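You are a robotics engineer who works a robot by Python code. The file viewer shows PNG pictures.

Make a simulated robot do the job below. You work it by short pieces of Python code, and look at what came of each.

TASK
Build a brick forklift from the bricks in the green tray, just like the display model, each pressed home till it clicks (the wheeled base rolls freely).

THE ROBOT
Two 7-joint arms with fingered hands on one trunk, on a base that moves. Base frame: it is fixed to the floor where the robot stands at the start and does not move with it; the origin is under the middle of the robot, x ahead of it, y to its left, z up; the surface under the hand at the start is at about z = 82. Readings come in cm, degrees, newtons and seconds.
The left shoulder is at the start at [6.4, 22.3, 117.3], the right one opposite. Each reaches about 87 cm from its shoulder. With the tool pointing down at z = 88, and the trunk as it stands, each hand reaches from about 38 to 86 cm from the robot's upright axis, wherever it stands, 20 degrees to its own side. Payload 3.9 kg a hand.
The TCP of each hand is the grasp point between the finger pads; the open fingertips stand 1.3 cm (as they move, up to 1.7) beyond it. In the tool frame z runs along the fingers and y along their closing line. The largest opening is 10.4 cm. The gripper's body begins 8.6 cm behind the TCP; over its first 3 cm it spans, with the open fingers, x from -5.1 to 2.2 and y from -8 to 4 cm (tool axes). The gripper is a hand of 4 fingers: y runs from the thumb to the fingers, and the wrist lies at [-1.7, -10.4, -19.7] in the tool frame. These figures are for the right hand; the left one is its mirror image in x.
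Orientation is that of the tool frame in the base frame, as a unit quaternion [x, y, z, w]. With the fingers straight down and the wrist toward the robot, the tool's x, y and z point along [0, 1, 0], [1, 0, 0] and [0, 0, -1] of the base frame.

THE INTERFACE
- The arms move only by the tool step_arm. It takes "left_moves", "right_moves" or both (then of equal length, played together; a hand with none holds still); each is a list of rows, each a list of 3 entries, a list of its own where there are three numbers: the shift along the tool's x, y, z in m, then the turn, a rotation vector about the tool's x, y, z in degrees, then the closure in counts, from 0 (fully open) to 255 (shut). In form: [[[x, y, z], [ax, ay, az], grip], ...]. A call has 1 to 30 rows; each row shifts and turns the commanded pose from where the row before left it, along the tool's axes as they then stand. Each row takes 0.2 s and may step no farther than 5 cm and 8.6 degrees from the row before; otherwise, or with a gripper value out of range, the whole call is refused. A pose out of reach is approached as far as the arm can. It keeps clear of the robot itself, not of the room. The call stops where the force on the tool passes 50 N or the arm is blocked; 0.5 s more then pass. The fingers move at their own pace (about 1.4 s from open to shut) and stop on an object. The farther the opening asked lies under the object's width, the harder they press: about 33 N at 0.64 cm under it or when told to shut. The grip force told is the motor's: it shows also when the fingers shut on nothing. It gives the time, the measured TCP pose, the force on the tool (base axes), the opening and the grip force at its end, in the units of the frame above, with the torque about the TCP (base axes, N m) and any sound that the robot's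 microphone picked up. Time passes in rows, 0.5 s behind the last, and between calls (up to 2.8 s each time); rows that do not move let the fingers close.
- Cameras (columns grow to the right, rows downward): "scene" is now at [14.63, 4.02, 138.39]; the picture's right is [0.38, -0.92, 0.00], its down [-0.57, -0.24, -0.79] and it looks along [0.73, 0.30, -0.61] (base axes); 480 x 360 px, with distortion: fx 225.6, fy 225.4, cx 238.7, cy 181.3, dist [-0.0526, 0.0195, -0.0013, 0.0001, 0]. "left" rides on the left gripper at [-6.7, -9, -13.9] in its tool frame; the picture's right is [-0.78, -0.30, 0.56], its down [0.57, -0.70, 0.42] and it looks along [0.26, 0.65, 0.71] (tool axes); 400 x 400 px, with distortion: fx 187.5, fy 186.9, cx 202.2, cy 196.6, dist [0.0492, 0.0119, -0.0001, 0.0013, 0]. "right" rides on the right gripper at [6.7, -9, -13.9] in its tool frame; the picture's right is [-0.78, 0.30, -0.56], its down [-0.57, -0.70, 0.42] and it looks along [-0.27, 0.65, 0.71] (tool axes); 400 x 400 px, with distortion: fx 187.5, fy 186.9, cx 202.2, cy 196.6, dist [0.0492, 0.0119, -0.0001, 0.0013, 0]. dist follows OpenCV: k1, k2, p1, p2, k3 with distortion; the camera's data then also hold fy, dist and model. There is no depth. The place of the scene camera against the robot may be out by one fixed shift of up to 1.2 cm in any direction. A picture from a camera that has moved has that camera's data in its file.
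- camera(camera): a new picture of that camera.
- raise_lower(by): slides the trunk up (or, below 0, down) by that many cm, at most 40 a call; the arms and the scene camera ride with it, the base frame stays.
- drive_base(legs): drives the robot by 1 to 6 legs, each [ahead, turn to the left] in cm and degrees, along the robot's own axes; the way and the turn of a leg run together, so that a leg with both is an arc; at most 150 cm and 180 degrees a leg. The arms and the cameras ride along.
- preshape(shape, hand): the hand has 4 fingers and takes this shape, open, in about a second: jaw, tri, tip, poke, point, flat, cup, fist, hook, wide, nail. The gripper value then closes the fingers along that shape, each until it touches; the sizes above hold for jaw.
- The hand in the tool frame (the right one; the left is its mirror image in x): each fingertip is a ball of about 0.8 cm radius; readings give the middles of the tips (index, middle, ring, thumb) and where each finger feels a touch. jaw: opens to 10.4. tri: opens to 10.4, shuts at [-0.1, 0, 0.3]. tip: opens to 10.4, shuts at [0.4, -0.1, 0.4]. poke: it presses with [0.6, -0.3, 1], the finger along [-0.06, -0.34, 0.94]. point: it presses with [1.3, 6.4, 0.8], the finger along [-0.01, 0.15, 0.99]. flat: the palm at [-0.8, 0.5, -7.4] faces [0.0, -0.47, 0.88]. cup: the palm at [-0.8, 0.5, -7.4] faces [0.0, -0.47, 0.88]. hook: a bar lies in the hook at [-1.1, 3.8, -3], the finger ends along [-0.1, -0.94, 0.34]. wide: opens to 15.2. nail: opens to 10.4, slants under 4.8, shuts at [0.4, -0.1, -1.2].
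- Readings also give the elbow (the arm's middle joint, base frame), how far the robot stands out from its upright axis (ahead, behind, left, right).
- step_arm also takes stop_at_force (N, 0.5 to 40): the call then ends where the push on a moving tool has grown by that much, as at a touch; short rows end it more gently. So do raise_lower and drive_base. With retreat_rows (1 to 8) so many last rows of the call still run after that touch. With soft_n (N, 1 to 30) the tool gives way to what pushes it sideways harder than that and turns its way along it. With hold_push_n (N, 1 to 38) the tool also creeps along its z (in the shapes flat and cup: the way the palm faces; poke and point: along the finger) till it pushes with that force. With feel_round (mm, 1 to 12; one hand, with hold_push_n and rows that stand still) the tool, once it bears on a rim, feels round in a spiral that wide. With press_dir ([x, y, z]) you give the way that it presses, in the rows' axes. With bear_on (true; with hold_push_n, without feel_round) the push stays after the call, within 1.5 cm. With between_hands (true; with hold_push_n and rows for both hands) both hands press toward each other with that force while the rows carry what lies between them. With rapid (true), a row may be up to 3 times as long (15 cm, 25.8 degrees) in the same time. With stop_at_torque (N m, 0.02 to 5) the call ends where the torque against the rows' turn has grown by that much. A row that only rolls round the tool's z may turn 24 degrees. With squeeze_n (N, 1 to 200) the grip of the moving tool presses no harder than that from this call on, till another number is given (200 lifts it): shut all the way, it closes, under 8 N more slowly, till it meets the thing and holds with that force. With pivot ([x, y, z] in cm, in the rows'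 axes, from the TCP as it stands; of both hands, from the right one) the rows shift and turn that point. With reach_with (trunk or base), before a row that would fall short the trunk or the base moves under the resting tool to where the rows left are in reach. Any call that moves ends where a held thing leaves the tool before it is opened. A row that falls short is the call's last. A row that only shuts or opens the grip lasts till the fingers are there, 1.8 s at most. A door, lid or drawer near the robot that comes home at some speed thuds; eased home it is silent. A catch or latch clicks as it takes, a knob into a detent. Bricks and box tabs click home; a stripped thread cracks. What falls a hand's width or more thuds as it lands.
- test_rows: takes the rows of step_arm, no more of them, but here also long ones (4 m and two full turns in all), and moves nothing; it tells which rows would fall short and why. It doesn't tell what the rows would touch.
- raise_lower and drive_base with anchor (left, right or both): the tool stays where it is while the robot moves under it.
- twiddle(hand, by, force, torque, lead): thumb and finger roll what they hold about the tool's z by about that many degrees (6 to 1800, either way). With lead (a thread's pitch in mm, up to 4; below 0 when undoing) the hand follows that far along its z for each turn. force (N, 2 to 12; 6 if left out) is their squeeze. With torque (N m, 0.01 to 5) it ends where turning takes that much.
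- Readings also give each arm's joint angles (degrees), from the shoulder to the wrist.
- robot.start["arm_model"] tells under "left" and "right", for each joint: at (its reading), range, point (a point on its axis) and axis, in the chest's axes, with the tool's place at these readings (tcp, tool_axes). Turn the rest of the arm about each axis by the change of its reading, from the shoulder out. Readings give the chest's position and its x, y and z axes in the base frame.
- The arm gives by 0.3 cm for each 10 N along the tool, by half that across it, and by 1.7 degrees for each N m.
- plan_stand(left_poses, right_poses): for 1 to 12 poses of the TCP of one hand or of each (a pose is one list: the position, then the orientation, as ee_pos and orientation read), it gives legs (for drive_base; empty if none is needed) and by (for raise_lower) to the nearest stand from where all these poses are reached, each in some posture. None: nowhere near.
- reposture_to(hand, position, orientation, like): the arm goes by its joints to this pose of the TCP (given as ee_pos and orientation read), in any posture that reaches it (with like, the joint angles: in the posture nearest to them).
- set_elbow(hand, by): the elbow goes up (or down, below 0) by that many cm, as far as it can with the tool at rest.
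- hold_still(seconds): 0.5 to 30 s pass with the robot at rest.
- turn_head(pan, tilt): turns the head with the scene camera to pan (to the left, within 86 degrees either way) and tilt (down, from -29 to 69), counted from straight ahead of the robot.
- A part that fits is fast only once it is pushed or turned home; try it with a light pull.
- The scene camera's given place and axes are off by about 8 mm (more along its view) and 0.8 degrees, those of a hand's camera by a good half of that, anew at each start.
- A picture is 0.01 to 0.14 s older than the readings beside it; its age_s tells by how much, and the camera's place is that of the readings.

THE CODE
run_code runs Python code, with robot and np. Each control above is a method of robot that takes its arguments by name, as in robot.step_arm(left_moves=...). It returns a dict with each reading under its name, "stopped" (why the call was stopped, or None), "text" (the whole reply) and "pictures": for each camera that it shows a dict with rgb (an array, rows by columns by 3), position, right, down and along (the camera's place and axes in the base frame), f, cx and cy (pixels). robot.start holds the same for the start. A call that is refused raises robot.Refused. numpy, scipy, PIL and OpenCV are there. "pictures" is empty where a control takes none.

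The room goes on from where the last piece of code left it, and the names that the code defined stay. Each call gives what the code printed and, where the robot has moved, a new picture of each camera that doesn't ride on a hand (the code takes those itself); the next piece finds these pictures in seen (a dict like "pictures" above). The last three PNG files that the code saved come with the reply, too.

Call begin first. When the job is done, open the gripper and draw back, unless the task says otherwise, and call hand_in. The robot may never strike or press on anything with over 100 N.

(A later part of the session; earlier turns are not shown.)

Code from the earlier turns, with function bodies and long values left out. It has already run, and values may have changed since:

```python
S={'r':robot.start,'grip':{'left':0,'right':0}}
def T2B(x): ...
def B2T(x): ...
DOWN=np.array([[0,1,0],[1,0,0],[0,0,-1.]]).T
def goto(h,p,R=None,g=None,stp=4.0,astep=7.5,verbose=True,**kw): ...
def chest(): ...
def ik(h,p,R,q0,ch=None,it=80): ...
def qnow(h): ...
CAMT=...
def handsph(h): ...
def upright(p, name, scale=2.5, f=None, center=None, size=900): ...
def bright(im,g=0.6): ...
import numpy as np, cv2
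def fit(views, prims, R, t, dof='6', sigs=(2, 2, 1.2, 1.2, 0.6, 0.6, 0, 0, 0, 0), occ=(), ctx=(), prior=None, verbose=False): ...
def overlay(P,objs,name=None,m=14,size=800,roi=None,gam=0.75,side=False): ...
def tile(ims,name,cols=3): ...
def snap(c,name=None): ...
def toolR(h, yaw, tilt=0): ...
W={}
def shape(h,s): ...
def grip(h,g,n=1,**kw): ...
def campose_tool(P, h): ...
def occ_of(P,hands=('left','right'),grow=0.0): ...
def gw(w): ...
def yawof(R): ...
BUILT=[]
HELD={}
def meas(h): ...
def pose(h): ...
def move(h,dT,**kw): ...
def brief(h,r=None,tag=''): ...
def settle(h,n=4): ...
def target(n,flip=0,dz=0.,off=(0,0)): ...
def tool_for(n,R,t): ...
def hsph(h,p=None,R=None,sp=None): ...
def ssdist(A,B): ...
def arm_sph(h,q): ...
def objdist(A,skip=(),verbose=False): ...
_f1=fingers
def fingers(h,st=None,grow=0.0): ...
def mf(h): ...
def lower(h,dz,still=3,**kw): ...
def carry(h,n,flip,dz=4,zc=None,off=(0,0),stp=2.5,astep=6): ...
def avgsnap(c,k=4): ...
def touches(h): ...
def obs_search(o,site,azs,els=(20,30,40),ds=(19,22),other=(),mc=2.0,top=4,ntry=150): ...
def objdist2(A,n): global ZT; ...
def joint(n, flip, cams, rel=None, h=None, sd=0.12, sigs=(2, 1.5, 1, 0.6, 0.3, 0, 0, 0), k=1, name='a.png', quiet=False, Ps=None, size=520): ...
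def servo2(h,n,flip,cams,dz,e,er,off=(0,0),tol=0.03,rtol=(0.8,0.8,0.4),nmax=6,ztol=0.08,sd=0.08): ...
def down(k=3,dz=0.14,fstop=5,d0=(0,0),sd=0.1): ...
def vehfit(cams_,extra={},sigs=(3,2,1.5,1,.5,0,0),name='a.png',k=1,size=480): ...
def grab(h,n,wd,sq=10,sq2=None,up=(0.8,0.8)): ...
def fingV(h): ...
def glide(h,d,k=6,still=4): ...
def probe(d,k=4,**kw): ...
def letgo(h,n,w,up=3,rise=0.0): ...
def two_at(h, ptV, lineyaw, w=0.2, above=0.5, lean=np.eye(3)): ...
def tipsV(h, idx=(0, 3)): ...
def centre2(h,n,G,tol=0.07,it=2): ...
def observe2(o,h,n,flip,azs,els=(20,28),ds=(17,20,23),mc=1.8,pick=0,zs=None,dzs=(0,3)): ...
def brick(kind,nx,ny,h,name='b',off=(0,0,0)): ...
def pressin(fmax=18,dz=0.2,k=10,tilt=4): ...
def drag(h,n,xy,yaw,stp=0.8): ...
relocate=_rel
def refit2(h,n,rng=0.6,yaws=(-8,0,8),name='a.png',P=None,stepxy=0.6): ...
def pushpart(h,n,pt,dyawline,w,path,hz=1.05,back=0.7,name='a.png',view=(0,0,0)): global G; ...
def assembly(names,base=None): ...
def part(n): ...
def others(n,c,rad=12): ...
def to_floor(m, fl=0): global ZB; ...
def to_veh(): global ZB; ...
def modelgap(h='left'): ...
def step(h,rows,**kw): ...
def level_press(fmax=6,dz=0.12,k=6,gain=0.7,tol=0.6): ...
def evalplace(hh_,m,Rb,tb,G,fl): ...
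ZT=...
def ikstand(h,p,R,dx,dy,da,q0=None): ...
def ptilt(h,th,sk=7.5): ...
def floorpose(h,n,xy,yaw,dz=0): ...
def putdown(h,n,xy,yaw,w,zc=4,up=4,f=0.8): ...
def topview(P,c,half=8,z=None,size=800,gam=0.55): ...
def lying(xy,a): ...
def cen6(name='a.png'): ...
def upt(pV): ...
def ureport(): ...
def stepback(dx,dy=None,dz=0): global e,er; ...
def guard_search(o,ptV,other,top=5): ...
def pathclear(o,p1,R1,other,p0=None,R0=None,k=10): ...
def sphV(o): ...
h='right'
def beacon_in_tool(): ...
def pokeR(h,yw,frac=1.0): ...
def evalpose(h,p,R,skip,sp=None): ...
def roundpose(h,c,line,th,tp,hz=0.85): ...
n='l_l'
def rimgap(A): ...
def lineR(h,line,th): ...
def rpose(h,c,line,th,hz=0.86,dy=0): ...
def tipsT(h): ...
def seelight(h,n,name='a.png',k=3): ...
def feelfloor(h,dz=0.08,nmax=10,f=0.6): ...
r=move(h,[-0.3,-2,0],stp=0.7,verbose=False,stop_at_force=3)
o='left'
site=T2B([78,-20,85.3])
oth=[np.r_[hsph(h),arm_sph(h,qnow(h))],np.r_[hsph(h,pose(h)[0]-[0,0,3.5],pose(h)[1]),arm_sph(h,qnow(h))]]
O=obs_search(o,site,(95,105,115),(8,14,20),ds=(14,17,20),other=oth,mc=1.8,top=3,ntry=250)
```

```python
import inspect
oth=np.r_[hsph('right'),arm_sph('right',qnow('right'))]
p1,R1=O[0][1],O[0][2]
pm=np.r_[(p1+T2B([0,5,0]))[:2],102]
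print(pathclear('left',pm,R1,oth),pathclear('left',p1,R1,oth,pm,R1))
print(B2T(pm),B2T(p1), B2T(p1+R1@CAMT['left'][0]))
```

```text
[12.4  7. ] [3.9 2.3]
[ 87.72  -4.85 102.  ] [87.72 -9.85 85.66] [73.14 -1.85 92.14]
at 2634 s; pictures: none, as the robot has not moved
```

```python
h='right'
goto(h,T2B([78,-25,86]),stop_at_force=4)
oth=np.r_[hsph('right'),arm_sph('right',qnow('right'))]
p1=O[0][1]+T2B([0,-5,0]);pm=np.r_[p1[:2],102]
print(pathclear('left',pm,R1,oth),pathclear('left',p1,R1,oth,pm,R1))
q,e_,m=ik('left',p1,R1,qnow('left'));print(q.round(),e_,m,objdist(arm_sph('left',q)),ssdist(arm_sph('left',q),oth))
q,e_,m=ik('left',pm,R1,qnow('left'));print(q.round(),e_,m,objdist(arm_sph('left',q)),ssdist(arm_sph('left',q),oth))
```

```text
right at T [ 77.95 -24.97  85.95] err 0.07 0.2 F [-1.0, -0.6, 0.4] w 9.23
[8.9 7.1] [3.8 2.7]
[ 60.  16. -68.  72.  37. -33. -15.] 2.725087211799212e-14 39.241500047539816 (np.float64(2.3557043241084585), 'model') 7.575189395066616
[ 73.  24. -63.  84.  51. -47. -15.] 3.405093432910413e-14 47.21361637098447 (np.float64(10.843520012911242), 'model') 15.561407449897484
at 2639 s; pictures: scene
```

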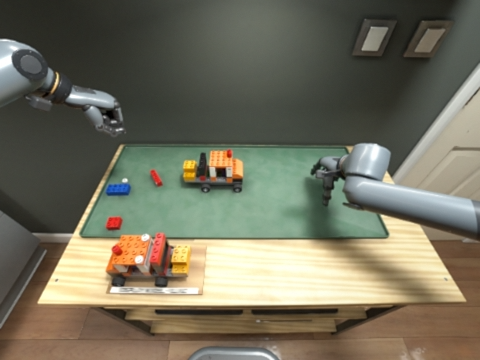

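```python
h='right';ims=[]
for w in (4.8,3.2,2.6,2.0,1.5,1.0,0.0):
    r=grip(h,gw(w),squeeze_n=5);r=settle(h,3);ft=np.array(r[h+'_fingertips']);print(w,gw(w),r[h+'_gripper_width'],ft[0],ft[3],'mid',(ft[0]+ft[3])/2,'d %.2f'%np.linalg.norm(ft[0]-ft[3]))
    if w in (3.2,2.0,1.5,0.0):
        P=avgsnap(h,3);ims.append(P)
```

```text
4.8 137 4.87 [ 0.98  3.07 -1.18] [-0.03 -3.15 -1.31] mid [ 0.47 -0.04 -1.25] d 6.30
3.2 177 3.15 [ 0.83  2.26 -1.19] [ 0.11 -2.35 -1.3 ] mid [ 0.47 -0.05 -1.25] d 4.67
2.6 191 2.57 [ 0.86  1.97 -1.17] [ 0.08 -2.21 -1.32] mid [ 0.47 -0.12 -1.25] d 4.25
2.0 206 1.92 [ 0.92  1.6  -1.08] [ 0.15 -1.94 -1.28] mid [ 0.54 -0.17 -1.18] d 3.63
1.5 218 1.53 [ 0.77  1.38 -1.27] [ 0.07 -1.61 -1.23] mid [ 0.42 -0.12 -1.25] d 3.07
1.0 230 0.98 [ 0.75  1.18 -1.12] [ 0.14 -1.43 -1.32] mid [ 0.45 -0.12 -1.22] d 2.69
0.0 255 0.0 [ 0.72  0.29 -1.27] [ 0.   -0.67 -1.27] mid [ 0.36 -0.19 -1.27] d 1.20
at 2655 s; pictures: scene
```

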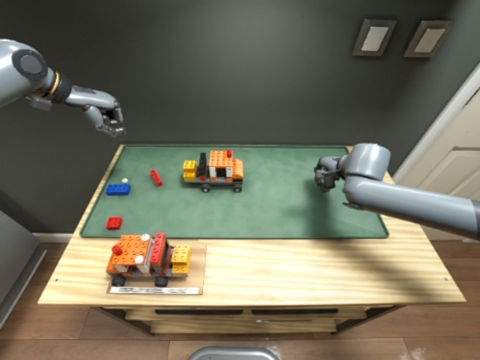

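```python
out=[]
for P in ims:
    p,R=campose_tool(P,h);c=p+R@np.array([0.45,-0.12,-0.8])
    out.append(bright(upright(P,None,center=c,size=500,f=500*np.linalg.norm(c-P['position'])/7),0.55))
tile(out,'a.png',2)
```

```text
at 2655 s; pictures: a.png
```

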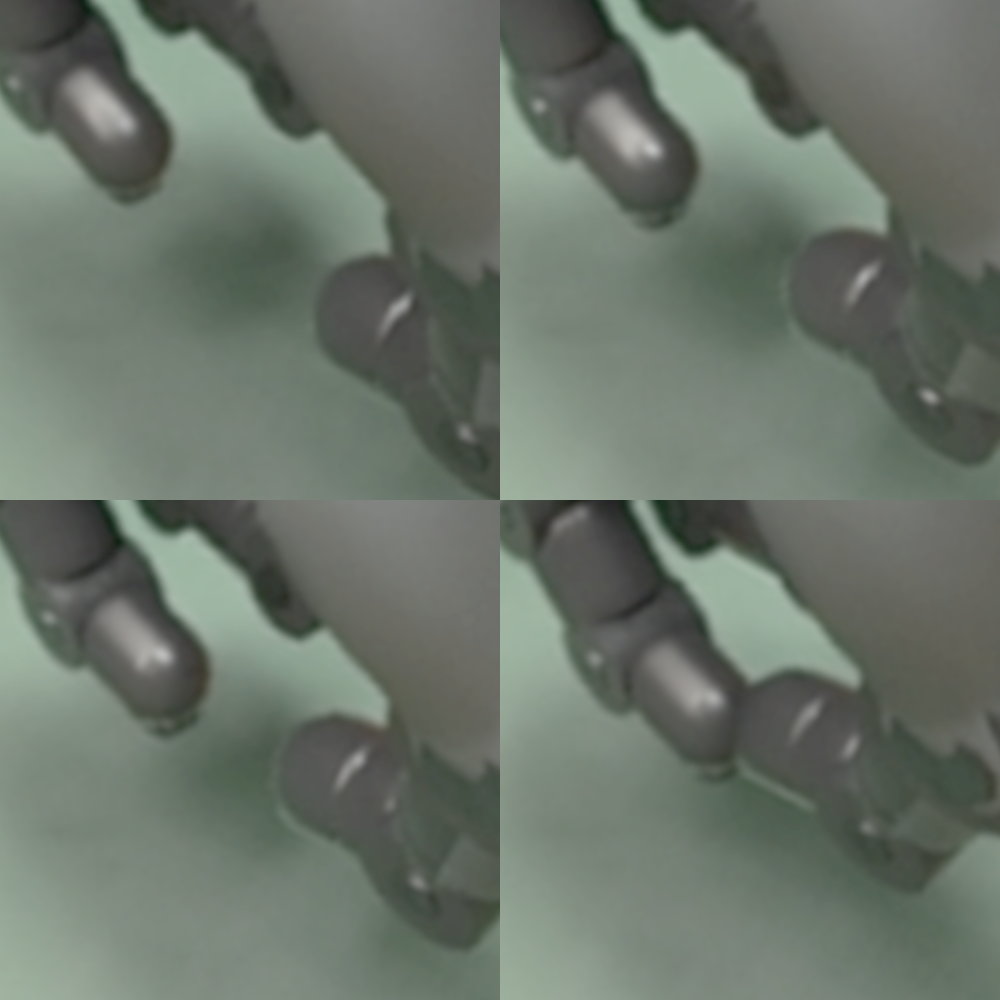

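```python
grip(h,gw(2.6));settle(h,2)
goto(h,T2B([78,-25,83.2]),stop_at_force=3);goto(h,T2B([78,-25,82.5]),stop_at_force=2);settle(h,3);print(tipsT(h),mf(h))
feelfloor(h,dz=0.08,nmax=10,f=1.0)
print(S['r'][h+'_fingertips'],B2T(meas(h)[0]))
```

```text
right at T [ 78.09 -24.98  83.23] err 0.10 0.0 F [-0.4, -1.2, 1.3] w 2.61
right at T [ 78.   -24.98  82.49] err 0.02 0.0 F [-0.5, -0.3, 0.9] w 2.61
(array([ 80.03, -24.01,  83.66]), array([ 75.83, -24.84,  83.82])) [-0.18  0.24 -0.18]
   z [83.67, 83.83] F 0.1 []
   z [83.59, 83.75] F 0.1 []
   z [83.46, 83.61] F 0.1 []
   z [83.46, 83.61] F -0.2 []
   z [83.35, 83.5] F 0.1 []
   z [83.32, 83.47] F -0.1 []
   z [83.18, 83.33] F 0.5 []
   z [83.21, 83.31] F 2.2 [[1.28, 1.6, -0.39], [0.61, -1.65, -0.33]]
[[0.9, 2.05, -1.18], [-1.1, -0.28, -4.64], [-2.95, -0.62, -5.43], [0.08, -2.19, -1.3]] [ 77.88 -24.97  82.02]
at 2670 s; pictures: scene
```

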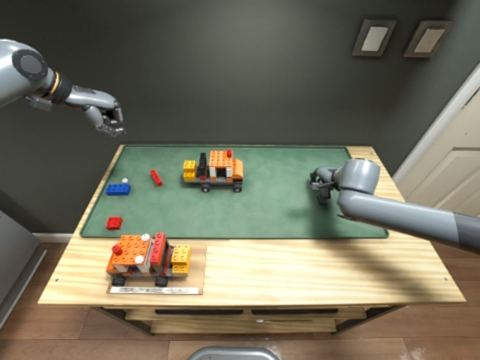

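```python
move(h,[0,0,3],verbose=False)
def npose(h,c,yaw,hn):
    # hn: height of the nail tips over the light's bottom
    s=1 if h=='right' else -1;R=toolR(h,yaw);return c+[0,0,hn]-R@np.array([0.47*s,-0.08,-0.36]),R
def seeL(h,n,name='a.png',k=3,mode='xy'):
    P=avgsnap(h,k);R2,t2,inf=fit([P],part(n),*W[n],mode,sigs=(2,1.5,1,.5,0,0),occ=occ_of(P));W[n]=(R2,t2)
    p,R=campose_tool(P,h);ft=np.array(P['state'][h+'_fingertips']);c=(ft[0]+ft[3])/2;d=t2-(p+R@c);print('  light',B2T(t2),'from tips mid',B2T(d),inf['sc'])
    if name: overlay(P,[(part(n),R2,t2)],name,m=30,size=500,side=True,gam=0.6)
    return d
n='l_l';print(B2T(W[n][1]))
for yaw in (40,60,75,90):
    p,R=npose(h,W[n][1],yaw,0);print(yaw,evalpose(h,p,R,[n]),ik(h,p,R,qnow(h))[0].round())
```

```text
[95.35  5.26 82.5 ]
40 (0.7, 24, (-1.47, 'base'), 3.9, 0.1) [ 77.   5. -77.  26.  89. -38.  -7.]
60 (3.6, 33, (-0.53, 'base'), 4.6, 0.1) [ 72.  10. -63.  35.  88. -46. -32.]
75 (5.6, 16, (1.07, 'l_l'), 5.3, 0.1) [ 76.   2. -52.  18.  93. -55. -60.]
90 (8.3, 28, (-0.02, 'wall'), 5.4, 0.1) [ 71.   7. -51.  30.  90. -64. -67.]
at 2671 s; pictures: scene
```

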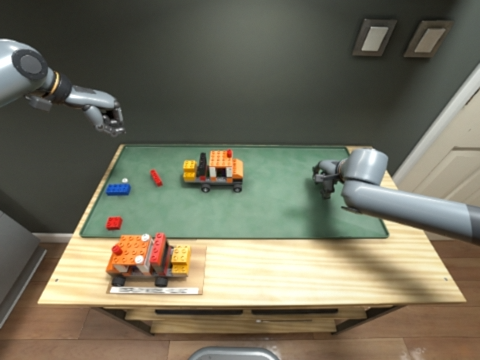

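```python
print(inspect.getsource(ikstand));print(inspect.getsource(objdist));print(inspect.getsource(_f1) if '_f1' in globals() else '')
print(handsph('right').round(1))
```

```text
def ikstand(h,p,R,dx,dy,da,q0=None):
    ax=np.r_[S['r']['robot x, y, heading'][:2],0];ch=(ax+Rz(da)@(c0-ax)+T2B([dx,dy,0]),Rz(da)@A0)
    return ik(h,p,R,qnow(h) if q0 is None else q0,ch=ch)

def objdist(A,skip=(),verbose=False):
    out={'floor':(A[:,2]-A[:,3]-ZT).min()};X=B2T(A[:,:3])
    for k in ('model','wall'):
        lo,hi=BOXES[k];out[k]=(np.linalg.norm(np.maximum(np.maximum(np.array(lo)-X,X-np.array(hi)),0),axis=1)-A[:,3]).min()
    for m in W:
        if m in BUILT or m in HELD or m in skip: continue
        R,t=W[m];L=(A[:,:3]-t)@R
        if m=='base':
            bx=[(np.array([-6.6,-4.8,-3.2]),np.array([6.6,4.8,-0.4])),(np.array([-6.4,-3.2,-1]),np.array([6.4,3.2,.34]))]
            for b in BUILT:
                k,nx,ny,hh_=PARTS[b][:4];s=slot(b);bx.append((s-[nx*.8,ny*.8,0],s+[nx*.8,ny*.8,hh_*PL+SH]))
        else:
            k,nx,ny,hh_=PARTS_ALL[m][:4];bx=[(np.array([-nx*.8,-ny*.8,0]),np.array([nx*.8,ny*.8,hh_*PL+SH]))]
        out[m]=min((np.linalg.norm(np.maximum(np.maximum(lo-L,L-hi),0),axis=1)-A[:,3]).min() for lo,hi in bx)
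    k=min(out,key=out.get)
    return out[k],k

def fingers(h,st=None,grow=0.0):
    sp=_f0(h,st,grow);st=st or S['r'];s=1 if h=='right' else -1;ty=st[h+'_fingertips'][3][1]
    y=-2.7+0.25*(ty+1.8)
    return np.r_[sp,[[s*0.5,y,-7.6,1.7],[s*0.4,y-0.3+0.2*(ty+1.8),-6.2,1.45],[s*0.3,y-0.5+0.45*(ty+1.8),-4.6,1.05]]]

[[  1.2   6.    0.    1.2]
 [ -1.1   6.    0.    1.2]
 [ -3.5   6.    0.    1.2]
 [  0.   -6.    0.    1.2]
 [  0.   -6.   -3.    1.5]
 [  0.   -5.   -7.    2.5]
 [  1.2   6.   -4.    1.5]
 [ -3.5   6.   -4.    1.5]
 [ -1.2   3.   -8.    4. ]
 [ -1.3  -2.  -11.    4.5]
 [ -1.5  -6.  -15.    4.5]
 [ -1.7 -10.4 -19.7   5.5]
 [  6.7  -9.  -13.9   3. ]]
at 2671 s; pictures: none, as the robot has not moved
```

```python
def nsph(h):
    st=dict(S['r']);s=1 if h=='right' else -1
    st[h+'_fingertips']=[[0.88*s,2.0,-1.18],[-1.1*s,-0.3,-4.6],[-2.95*s,-0.62,-5.43],[0.08*s,-2.2,-1.3]];st[h+'_shape']='nail'
    return np.r_[fingers(h,st),handsph(h)[-3:]]
c0,A0=chest()
def ev(h,n,yaw,dz=0,c=None,q0=None):
    p,R=npose(h,W[n][1] if c is None else c,yaw,0);q,e_,m=ik(h,p,R,qnow(h) if q0 is None else q0,ch=(c0+[0,0,dz],A0));A=hsph(h,p,R,nsph(h));far=np.linalg.norm(A[:,:3]-p,axis=1)>4.5
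    print(h,n,yaw,dz,'e %.1f m %d'%(e_,m),q.round(),objdist2(A[far],n))
for hh_,s in (('right',1),('left',-1)):
    for yaw in (20,40,55,70):
        for dz in (0,-10): ev(hh_,'l_l',yaw*s,dz)
for yaw in (0,-20,-40,-60,-80,-100): ev('left','l_r',yaw)
print(B2T(W['l_r'][1]),[ (k,B2T(W[k][1]).round(1),round(yawof(W[k][0]))) for k in W if k not in BUILT])
```

```text
right l_l 20 0 e 0.0 m 28 [ 71.   5. -69.  34.  53. -43.  31.] (-0.08, 'base')
right l_l 20 -10 e 0.0 m 37 [ 75.  15. -63.  51.  53. -56.  34.] (-0.08, 'base')
right l_l 40 0 e 0.7 m 24 [ 77.   5. -77.  26.  89. -38.  -7.] (-1.47, 'base')
right l_l 40 -10 e 0.0 m 35 [ 77.  13. -58.  42.  69. -53.   1.] (-1.47, 'base')
right l_l 55 0 e 3.4 m 26 [ 74.   6. -65.  28.  90. -45. -30.] (-1.17, 'base')
right l_l 55 -10 e 0.5 m 23 [ 84.   8. -60.  26.  90. -54. -29.] (-1.17, 'base')
right l_l 70 0 e 5.6 m 10 [ 77.  -1. -53.  13.  94. -54. -57.] (1.19, 'base')
right l_l 70 -10 e 3.2 m 12 [ 86.   3. -51.  15.  93. -62. -52.] (1.19, 'base')
left l_l -20 0 e 0.0 m 44 [ 60.  22. -58.  54.  47. -48.  26.] (-1.44, 'base')
left l_l -20 -10 e 0.0 m 52 [ 67.  29. -57.  66.  53. -58.  29.] (-1.44, 'base')
left l_l -40 0 e 0.0 m 41 [ 64.  19. -52.  44.  67. -48. -11.] (-0.08, 'base')
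left l_l -40 -10 e 0.0 m 50 [ 68.  27. -51.  58.  68. -57.  -3.] (-0.08, 'base')
left l_l -55 0 e 0.5 m 22 [ 72.  13. -54.  25.  90. -51. -43.] (-0.02, 'base')
left l_l -55 -10 e 0.0 m 41 [ 72.  21. -44.  44.  77. -62. -30.] (-0.02, 'base')
left l_l -70 0 e 3.3 m 11 [ 75.   9. -48.  14.  93. -60. -65.] (0.85, 'base')
left l_l -70 -10 e 1.3 m 10 [ 84.  11. -45.  13.  93. -68. -61.] (0.85, 'base')
left l_r 0 0 e 0.0 m 43 [ 27.  72. -46. 100.  46. -44.  45.] (-1.0, 'blue24')
left l_r -20 0 e 0.0 m 48 [ 29.  73. -44.  96.  70. -39.   9.] (-1.0, 'blue24')
left l_r -40 0 e 0.0 m 57 [ 28.  65. -33.  86.  87. -52. -29.] (-1.0, 'blue24')
left l_r -60 0 e 0.0 m 47 [ 33.  57. -27.  74.  94. -68. -57.] (0.11, 'blue24')
left l_r -80 0 e 0.0 m 33 [ 43.  52. -31.  59.  98. -82. -79.] (1.65, 'blue24')
left l_r -100 0 e 0.0 m 20 [  56.   44.  -37.   38.   98.  -95. -103.] (1.03, 'blue24')
[81.21 36.64 82.5 ] [('base', array([82. ,  5.1, 85.7]), 92), ('l_r', array([81.2, 36.6, 82.5]), -21), ('l_l', array([95.4,  5.3, 82.5]), -87), ('blue24', array([76.9, 37.1, 82.5]), 4), ('r22', array([64.9, 33.9, 82.5]), 6), ('r14b', array([82.4, 26.5, 82.5]), 125)]
at 2671 s; pictures: none, as the robot has not moved
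```

```python
h='left';n='l_r'
print(yawof(pose(h)[1]@DOWN.T))
shape(h,'nail');grip(h,gw(2.8),squeeze_n=5)
p,R=npose(h,W[n][1],-80,0)
goto(h,np.r_[p[:2],95],R);goto(h,p+[0,0,3.0],R,stop_at_force=3);settle(h,3)
print(S['r'][h+'_fingertips'],S['r'][h+'_gripper_width'],B2T(S['r'][h+'_elbow']))
d=seeL(h,n)
```

```text
-45.09875078914015
left at T [81.64 36.57 95.04] err 0.10 0.2 F [-0.3, -0.5, 1.1] w 2.86
left at T [81.75 36.62 85.12] err 0.07 0.1 F [-0.2, 0.6, 0.3] w 2.86
[[-0.94, 2.0, -1.22], [1.11, -0.45, -4.59], [2.97, -0.72, -5.4], [-0.16, -2.27, -1.34]] 2.86 [ 46.9   43.49 109.86]
  light [81.15 36.74 82.5 ] from tips mid [ 0.06 -0.01 -4.02] [0.67]
at 2680 s; pictures: scene, a.png
```

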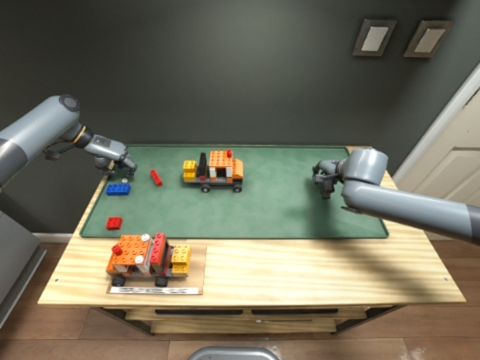

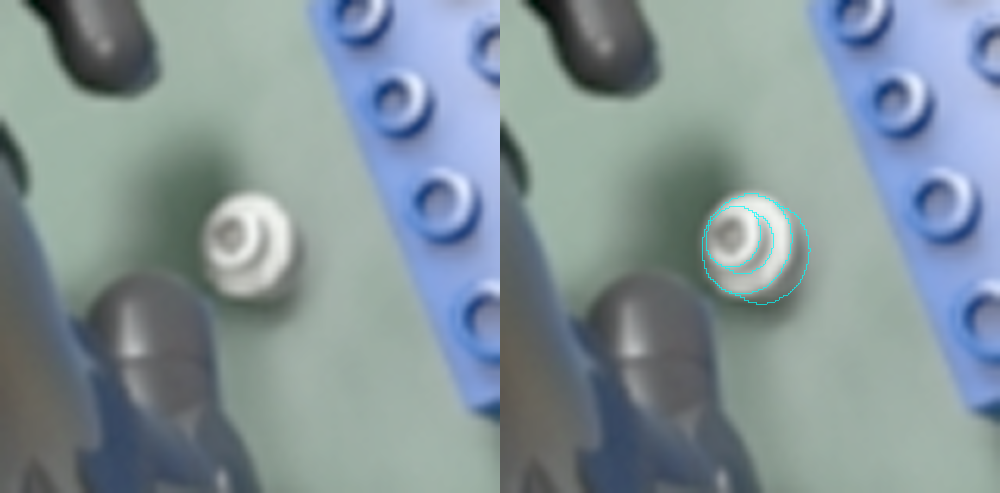

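```python
p,R=npose(h,W[n][1],-80,0)
goto(h,p+[0,0,1.2],R,stop_at_force=3);settle(h,3);d=seeL(h,n,None)
goto(h,pose(h)[0]+np.r_[d[:2]*0.85,-0.9],stop_at_force=2);settle(h,3);d=seeL(h,n);print(tipsT(h),mf(h),touches(h))
```

```text
left at T [81.6  36.76 83.38] err 0.06 0.0 F [-0.8, -0.7, -0.1] w 2.86
  light [81.16 36.73 82.5 ] from tips mid [ 0.23 -0.12 -2.2 ] [0.69]
left at T [81.76 36.69 82.49] err 0.05 0.0 F [0.3, -0.3, 0.4] w 2.86
  light [81.27 36.72 82.5 ] from tips mid [ 0.14 -0.08 -1.43] [0.71]
(array([81.07, 34.63, 83.71]), array([81.1 , 38.97, 83.84])) [ 0.37 -0.11 -0.16] []
at 2684 s; pictures: scene, a.png
```

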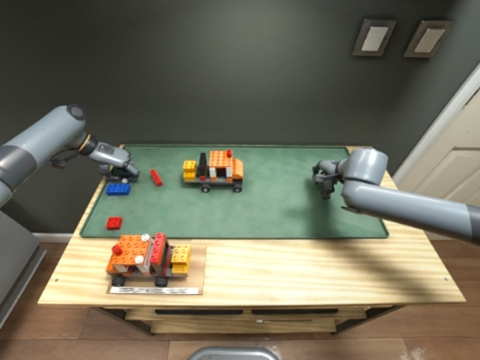

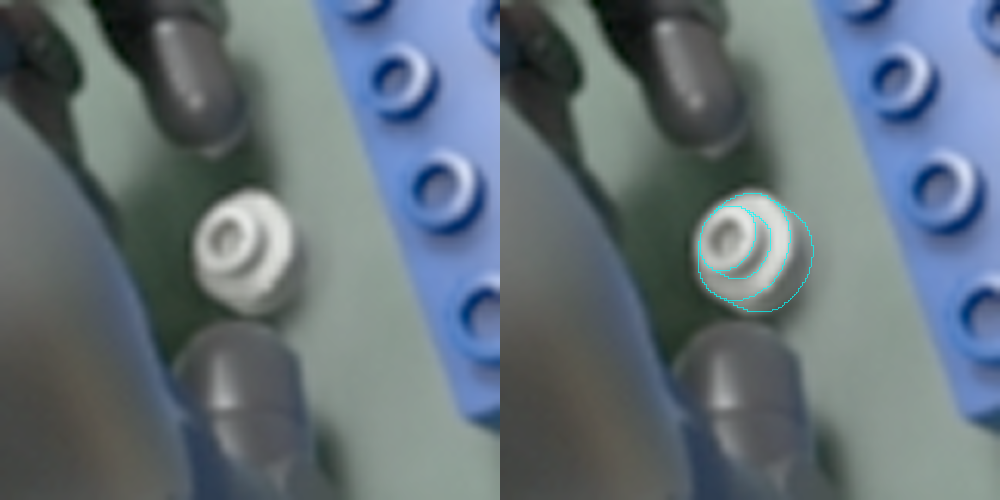

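```python
g=S['grip'][h];Z=[[0,0,0],[0,0,0]]
r=step(h,[Z+[g]]*6,hold_push_n=3);brief(h,r,'down');print(tipsT(h),touches(h))
d=seeL(h,n,None)
r=step(h,[Z+[255]]*8,hold_push_n=3,squeeze_n=5);brief(h,r,'shut');print(tipsT(h),touches(h),r[h+'_fingertips'])
d=seeL(h,n)
```

```text
down T [81.81 36.7  81.92] F [-0.1  0.7  3.5] M [-0.02  0.02  0.  ] w 2.86 gf 0.1 tips [[-0.82, 2.02, -1.1], [1.11, -0.45, -4.59], [-0.16, -2.27, -1.34]] {'mean force': [0.07, -0.13, 0.45], 'touch': [[-1.14, 1.81, -0.48], None, None, [-0.54, -1.84, -0.54]]} 
(array([81.35, 34.57, 83.01]), array([81.26, 38.9 , 83.27])) [[-1.14, 1.81, -0.48], [-0.54, -1.84, -0.54]]
  light [81.25 36.75 82.5 ] from tips mid [ 0.05 -0.1  -0.82] [0.68]
shut T [81.8  36.65 81.9 ] F [-0.2 -1.   1.8] M [0.03 0.03 0.  ] w 1.19 gf 5.1 tips [[-0.85, 1.08, -1.2], [1.17, -0.42, -5.26], [-0.11, -1.6, -1.46]] {'mean force': [0.3, -0.59, 2.88], 'touch': [[-0.69, 0.66, -0.9], None, None, [-0.23, -1.09, -1.08]]} 
(array([81.15, 35.44, 83.1 ]), array([81.42, 38.21, 83.36])) [[-0.69, 0.66, -0.9], [-0.23, -1.09, -1.08]] [[-0.85, 1.08, -1.2], [1.17, -0.42, -5.26], [3.05, -0.69, -6.09], [-0.11, -1.6, -1.46]]
  light [81.12 36.96 82.5 ] from tips mid [ 0.   -0.   -0.82] [0.74]
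at 2688 s; pictures: scene, a.png
```

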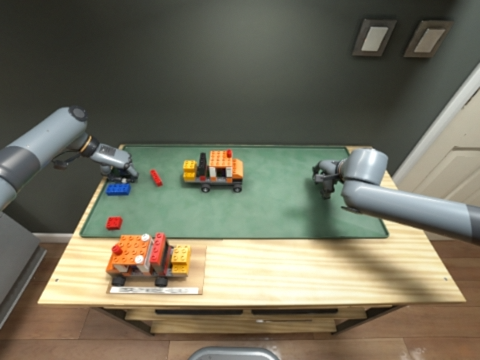

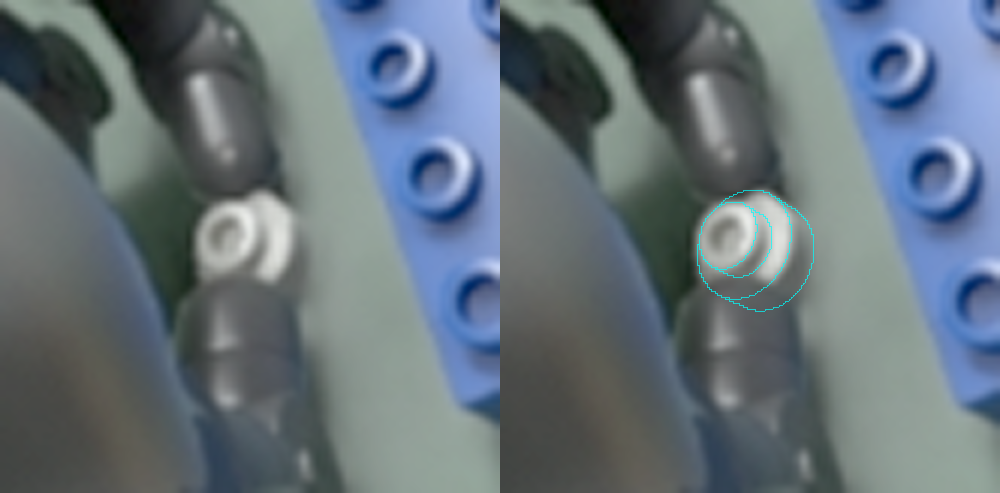

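```python
P=snap(h);p,R=campose_tool(P,h);HELD[n]=(h,R.T@W[n][0],R.T@(W[n][1]-p));print(HELD[n][2])
r=step(h,[[[0,0,-0.008],[0,0,0],255]]*2+[Z+[255]]*4,squeeze_n=5);brief(h,r,'lift');print(tipsT(h),touches(h),r[h+'_fingertips'])
def ihl(h,n,k=3,name='a.png',sd=(.25,.25,.25,.2,.2,.001)):
    P=avgsnap(h,k);p,R=campose_tool(P,h);_,Rt,tt=HELD[n]
    R2,t2,inf=fit([P],part(n),R@Rt,p+R@tt,'6',sigs=(2,1.5,1,.5,0,0),occ=occ_of(P),prior=(R@Rt,p+R@tt,sd))
    print('  in tool',R.T@(t2-p),'axis',R.T@R2[:,2],'T',B2T(t2),inf['sc']);HELD[n]=(h,R.T@R2,R.T@(t2-p))
    if name: overlay(P,[(part(n),R2,t2)],name,m=30,size=500,side=True,gam=0.6)
ihl(h,n)
```

```text
[-0.47 -0.25 -0.51]
lift T [81.87 36.57 83.48] F [-0.3  0.1  0.3] M [ 0.02 -0.02 -0.02] w 1.03 gf 4.9 tips [[-0.79, 0.97, -1.21], [1.18, -0.28, -5.61], [0.02, -1.64, -1.42]] {'mean force': [-0.08, 0.08, 0.03], 'touch': [[-0.64, 0.51, -0.73], None, None, [-0.28, -1.03, -0.61]]} 
(array([81.27, 35.48, 84.69]), array([81.61, 38.19, 84.91])) [[-0.64, 0.51, -0.73], [-0.28, -1.03, -0.61]] [[-0.79, 0.97, -1.21], [1.18, -0.28, -5.61], [2.96, -0.48, -6.18], [0.02, -1.64, -1.42]]
  in tool [-0.49 -0.22 -0.48] axis [ 0.19 -0.03 -0.98] T [81.1  36.75 84.08] [0.51]
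at 2689 s; pictures: scene, a.png
```

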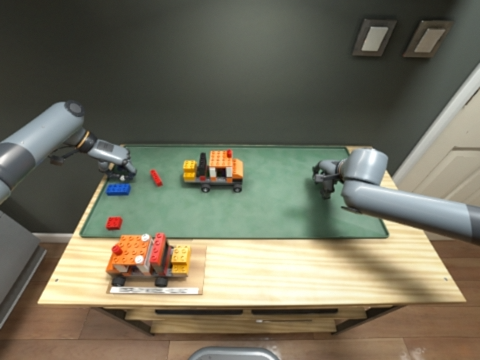

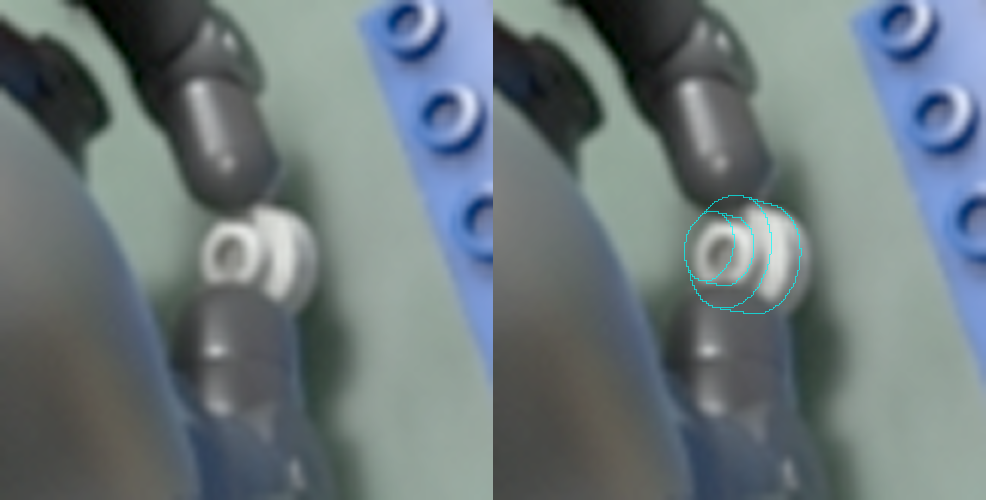

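```python
def ihl2(h,n,k=3,name='a.png',zs=(-0.5,-0.3,-0.1,0.1),sd=(.2,.2,.25,.12,.12,.001)):
    P=avgsnap(h,k);p,R=campose_tool(P,h);ft=np.array(P['state'][h+'_fingertips']);c=(ft[0]+ft[3])/2;res=[]
    for z in zs:
        R0=R@DOWN.T;t0=p+R@np.array([c[0],c[1],z])
        R2,t2,inf=fit([P],part(n),R0,t0,'6',sigs=(1.5,1,.5,0,0),occ=occ_of(P),prior=(R0,t0,sd));res.append((inf['sc'][0],R2,t2))
        print('  in tool',R.T@(t2-p),'axis',R.T@R2[:,2],inf['sc'])
    sc,R2,t2=max(res,key=lambda r:r[0]);HELD[n]=(h,R.T@R2,R.T@(t2-p))
    if name: overlay(P,[(part(n),R2,t2)],name,m=30,size=500,side=True,gam=0.6)
r=settle(h,4);brief(h,r);ihl2(h,n)
```

```text
T [81.87 36.57 83.46] F [ 0.3  0.8 -0.8] M [ 0.01  0.02 -0.02] w 1.03 gf 4.7 tips [[-0.79, 0.97, -1.21], [1.18, -0.28, -5.61], [0.02, -1.64, -1.42]] {'mean force': [0.06, 0.04, -0.01], 'touch': [[-0.67, 0.53, -0.78], None, None, [-0.24, -0.96, -0.61]]} 
  in tool [-0.4  -0.26 -0.5 ] axis [ 0.08 -0.01 -1.  ] [0.5]
  in tool [-0.46 -0.26 -0.28] axis [ 0.06 -0.12 -0.99] [0.76]
  in tool [-0.43 -0.23 -0.21] axis [ 0.05 -0.11 -0.99] [0.75]
  in tool [-0.51 -0.29  0.06] axis [ 0.02 -0.04 -1.  ] [0.5]
at 2690 s; pictures: scene, a.png
```

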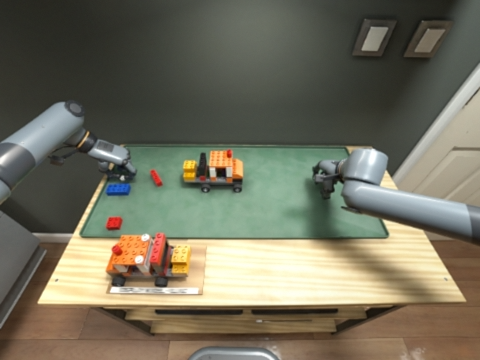

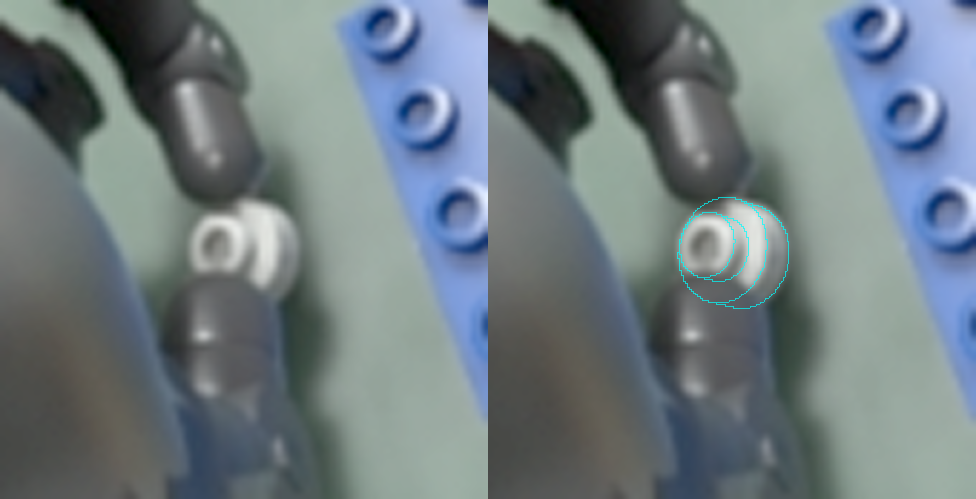

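```python
flip=-28-yawof(W['base'][0])
p,R=tool_for(n,*target(n,flip,0));A=hsph(h,p,R);far=np.linalg.norm(A[:,:3]-p,axis=1)>3.2
print(B2T(p),objdist2(A[far],n),ik(h,p,R,qnow(h)))
carry(h,n,flip,dz=2.5,zc=96,stp=2.0,astep=5);ihl2(h,n,zs=(-0.3,-0.2))
```

```text
[84.72  7.9  92.44] (0.84, 'base') (array([ 61.9 ,  46.57, -60.65,  96.37,  56.95, -67.16,  33.38]), np.float64(2.4681772890809683e-14), np.float64(47.626081865793765))
carry to [84.72  7.9  94.94] yaw -28 [ 65.  48. -61.  97.  60. -69.  34.] 0.0 46
  to other arm 20.1
 T [84.82  8.11 94.96] F [-0.3  0.2  0.4] M [ 0.03 -0.02  0.01] w 0.96 gf 5.3 tips [[-0.79, 0.97, -1.21], [1.18, -0.28, -5.61], [0.01, -1.62, -1.32]] {'mean force': [0.02, 0.07, -0.06], 'touch': [[-0.59, 0.5, -0.58], None, None, [-0.28, -1.17, -0.48]]} 
  in tool [-0.49 -0.38 -0.31] axis [ 0.05 -0.11 -0.99] [0.79]
  in tool [-0.48 -0.36 -0.3 ] axis [ 0.04 -0.12 -0.99] [0.79]
at 2697 s; pictures: scene, a.png
```

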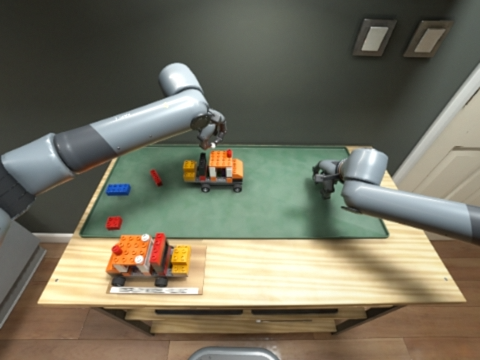

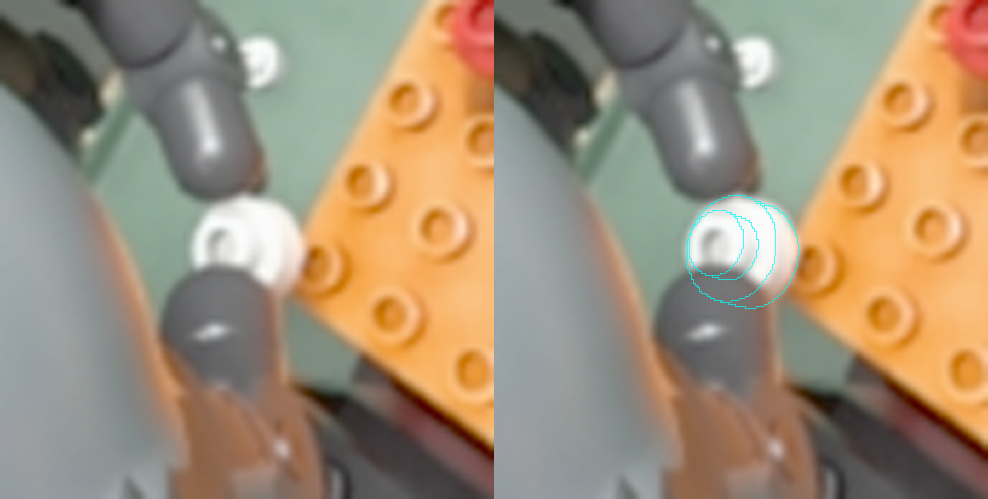

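```python
O=observe2('right',h,n,flip,(-110,-120,-135),els=(15,22),ds=(17,20),zs=0.5)
cams=['right','left'];vehfit(cams,name='b.png')
e,er=joint(n,flip,cams,h=h,sd=0.3,name='a.png');brief(h)
```

```text
[90.  -3.6 93.3] (-135, 15, 17, 0.5, -0.45) hand 3.5 obj 3.7 [ 46.  44. -62.  95.  -6. -32.  57.] 49
[92.1 -2.1 91.1] (-120, 15, 17, 0.5, -0.45) hand 3.6 obj 3.5 [ 54.  45. -68.  85.  25. -13.  41.] 59
[88.7 -3.9 90.9] (-135, 22, 17, 0.5, -0.45) hand 4.5 obj 2.6 [ 49.  45. -63.  97.  15. -39.  54.] 47
obs [90.01 -3.53 93.21] elbow [ 49.12 -37.49 104.28]
  veh right [81.9   5.09 85.68] yaw 91.6 [0.66]
  veh left [82.18  5.1  85.68] yaw 91.4 [0.73]
  err [0.   0.29 2.6 ] rot [-1.   3.2  0. ] sd [0.01 0.01 0.01] | veh [ 0.12 -0.15] ih [-0.5  -0.36 -0.31] chg [-0.01  0.02  0.01] sc [[0.74, 0.83], [0.74, 0.86]]
 T [84.82  7.98 94.99] F [ 0.6 -0.7  0.4] M [-0.    0.05  0.  ] w 0.96 gf 4.8 tips [[-0.79, 0.97, -1.21], [1.18, -0.28, -5.61], [0.01, -1.62, -1.32]] {'mean force': [-0.2, -0.02, -0.54], 'touch': [[-0.58, 0.51, -0.61], None, None, [-0.26, -1.09, -0.55]]}
at 2709 s; pictures: scene, b.png, a.png
```

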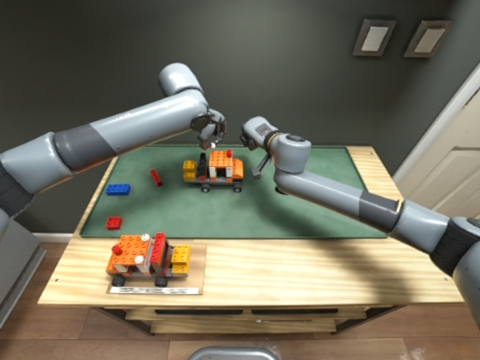

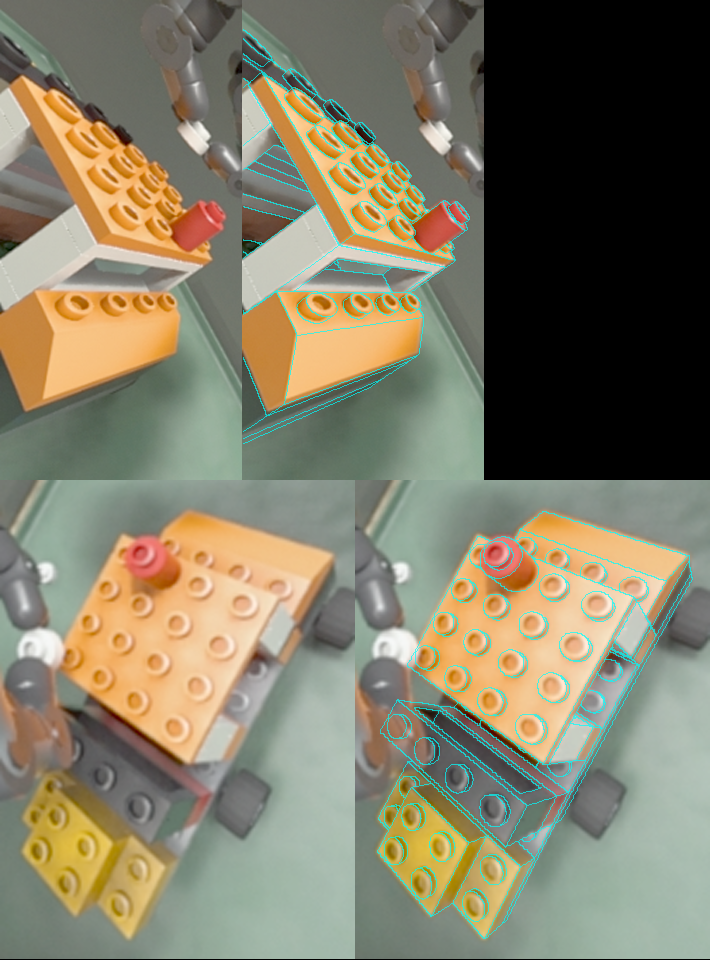

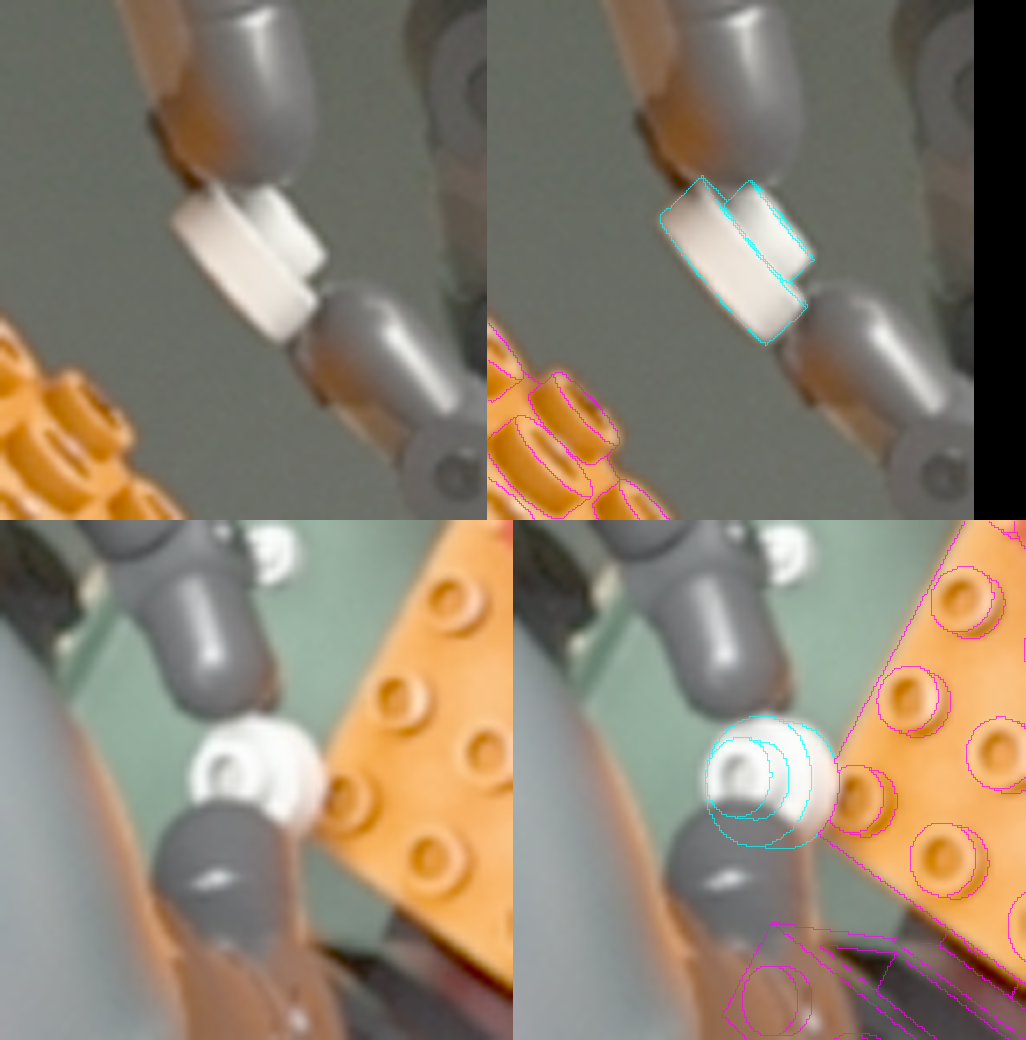

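```python
e,er=servo2(h,n,flip,cams,1.1,e,er,rtol=(1.5,1.5,30),nmax=3,tol=0.05)
e,er=servo2(h,n,flip,cams,0.55,e,er,rtol=(1.2,1.2,30),nmax=5);brief(h)
```

```text
err [-0.02  0.04  1.17] rot [-1.1  1.2  0. ] sd [0.01 0.01 0.01] | veh [ 0.   -0.01] ih [-0.51 -0.34 -0.3 ] chg [-0.01  0.02  0.01] sc [[0.74, 0.79], [0.74, 0.86]]
  err [-0.01  0.06  0.54] rot [-0.8  0.4  0. ] sd [0.01 0.01 0.01] | veh [0. 0.] ih [-0.55 -0.33 -0.29] chg [-0.04  0.01  0.  ] sc [[0.74, 0.83], [0.73, 0.85]]
  err [-0.01 -0.07  0.5 ] rot [-1.1  0.7  0. ] sd [0.01 0.02 0.01] | veh [-0. -0.] ih [-0.55 -0.33 -0.29] chg [0.   0.01 0.  ] sc [[0.74, 0.79], [0.74, 0.85]]
  err [-0.01  0.01  0.55] rot [-0.3  0.6  0. ] sd [0.01 0.01 0.01] | veh [-0. -0.] ih [-0.55 -0.32 -0.28] chg [0.   0.01 0.01] sc [[0.74, 0.8], [0.73, 0.85]]
 T [84.99  7.97 93.05] F [ 0.6  0.3 -0.8] M [-0.01  0.03  0.03] w 0.97 gf 5.1 tips [[-0.79, 0.97, -1.21], [1.18, -0.28, -5.61], [-0.15, -1.67, -1.36]] {'mean force': [0.15, -0.29, 0.1], 'touch': [[-0.59, 0.52, -0.6], None, None, [-0.31, -1.15, -0.53]]}
at 2713 s; pictures: scene, a.png
```

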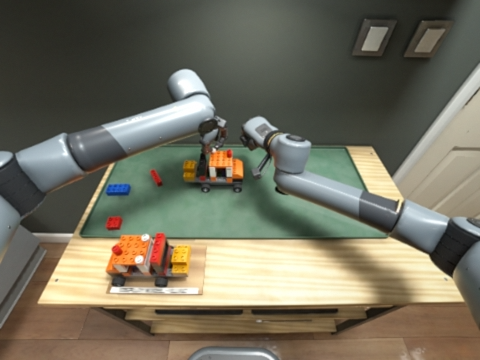

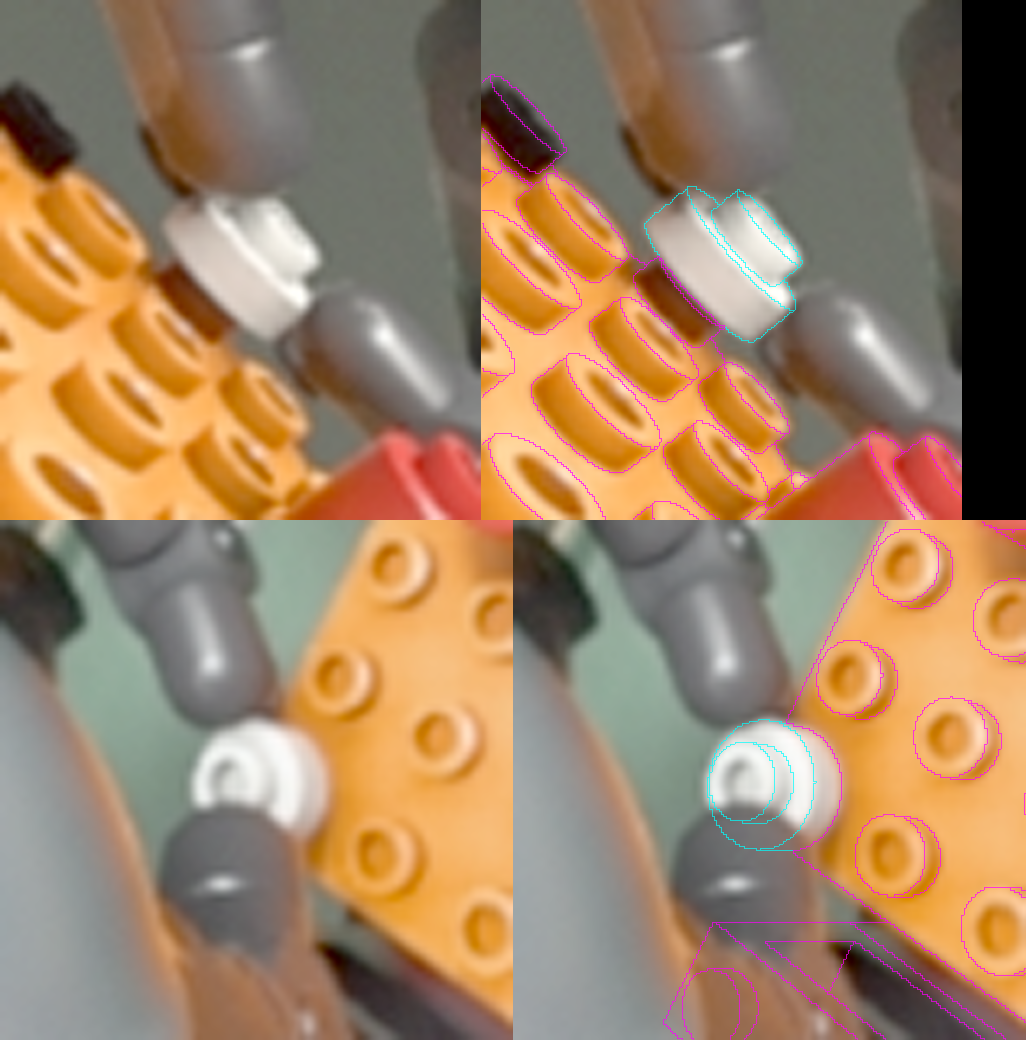

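```python
e,er=down(4,0.12,1.3);brief(h)
```

```text
F [0.3 0.1 0.1] w 0.96 touch z [-0.64, -0.52]   err [-0.02 -0.01  0.42] rot [-0.8  0.4  0. ] sd [0.01 0.01 0.01] | veh [ 0. -0.] ih [-0.54 -0.32 -0.29] chg [ 0.  0. -0.] sc [[0.74, 0.81], [0.74, 0.85]]
 F [-0.1 -0.4  1.6] w 0.91 touch z [-0.58, -0.47]   err [-0.   -0.01  0.35] rot [ 2.3  2.7 -0. ] sd [0.01 0.01 0.01] | veh [-0.03  0.  ] ih [-0.55 -0.32 -0.27] chg [-0.01 -0.01  0.02] sc [[0.74, 0.81], [0.73, 0.85]]
 T [84.98  8.05 92.77] F [-0.3  0.7  2.7] M [-0.01  0.01 -0.04] w 0.91 gf 4.7 tips [[-0.79, 0.97, -1.21], [1.18, -0.28, -5.61], [0.08, -1.47, -1.29]] {'mean force': [0.39, 0.07, 1.62], 'touch': [[-0.66, 0.57, -0.58], None, None, [-0.28, -1.09, -0.47]]}
at 2715 s; pictures: scene, a.png
```

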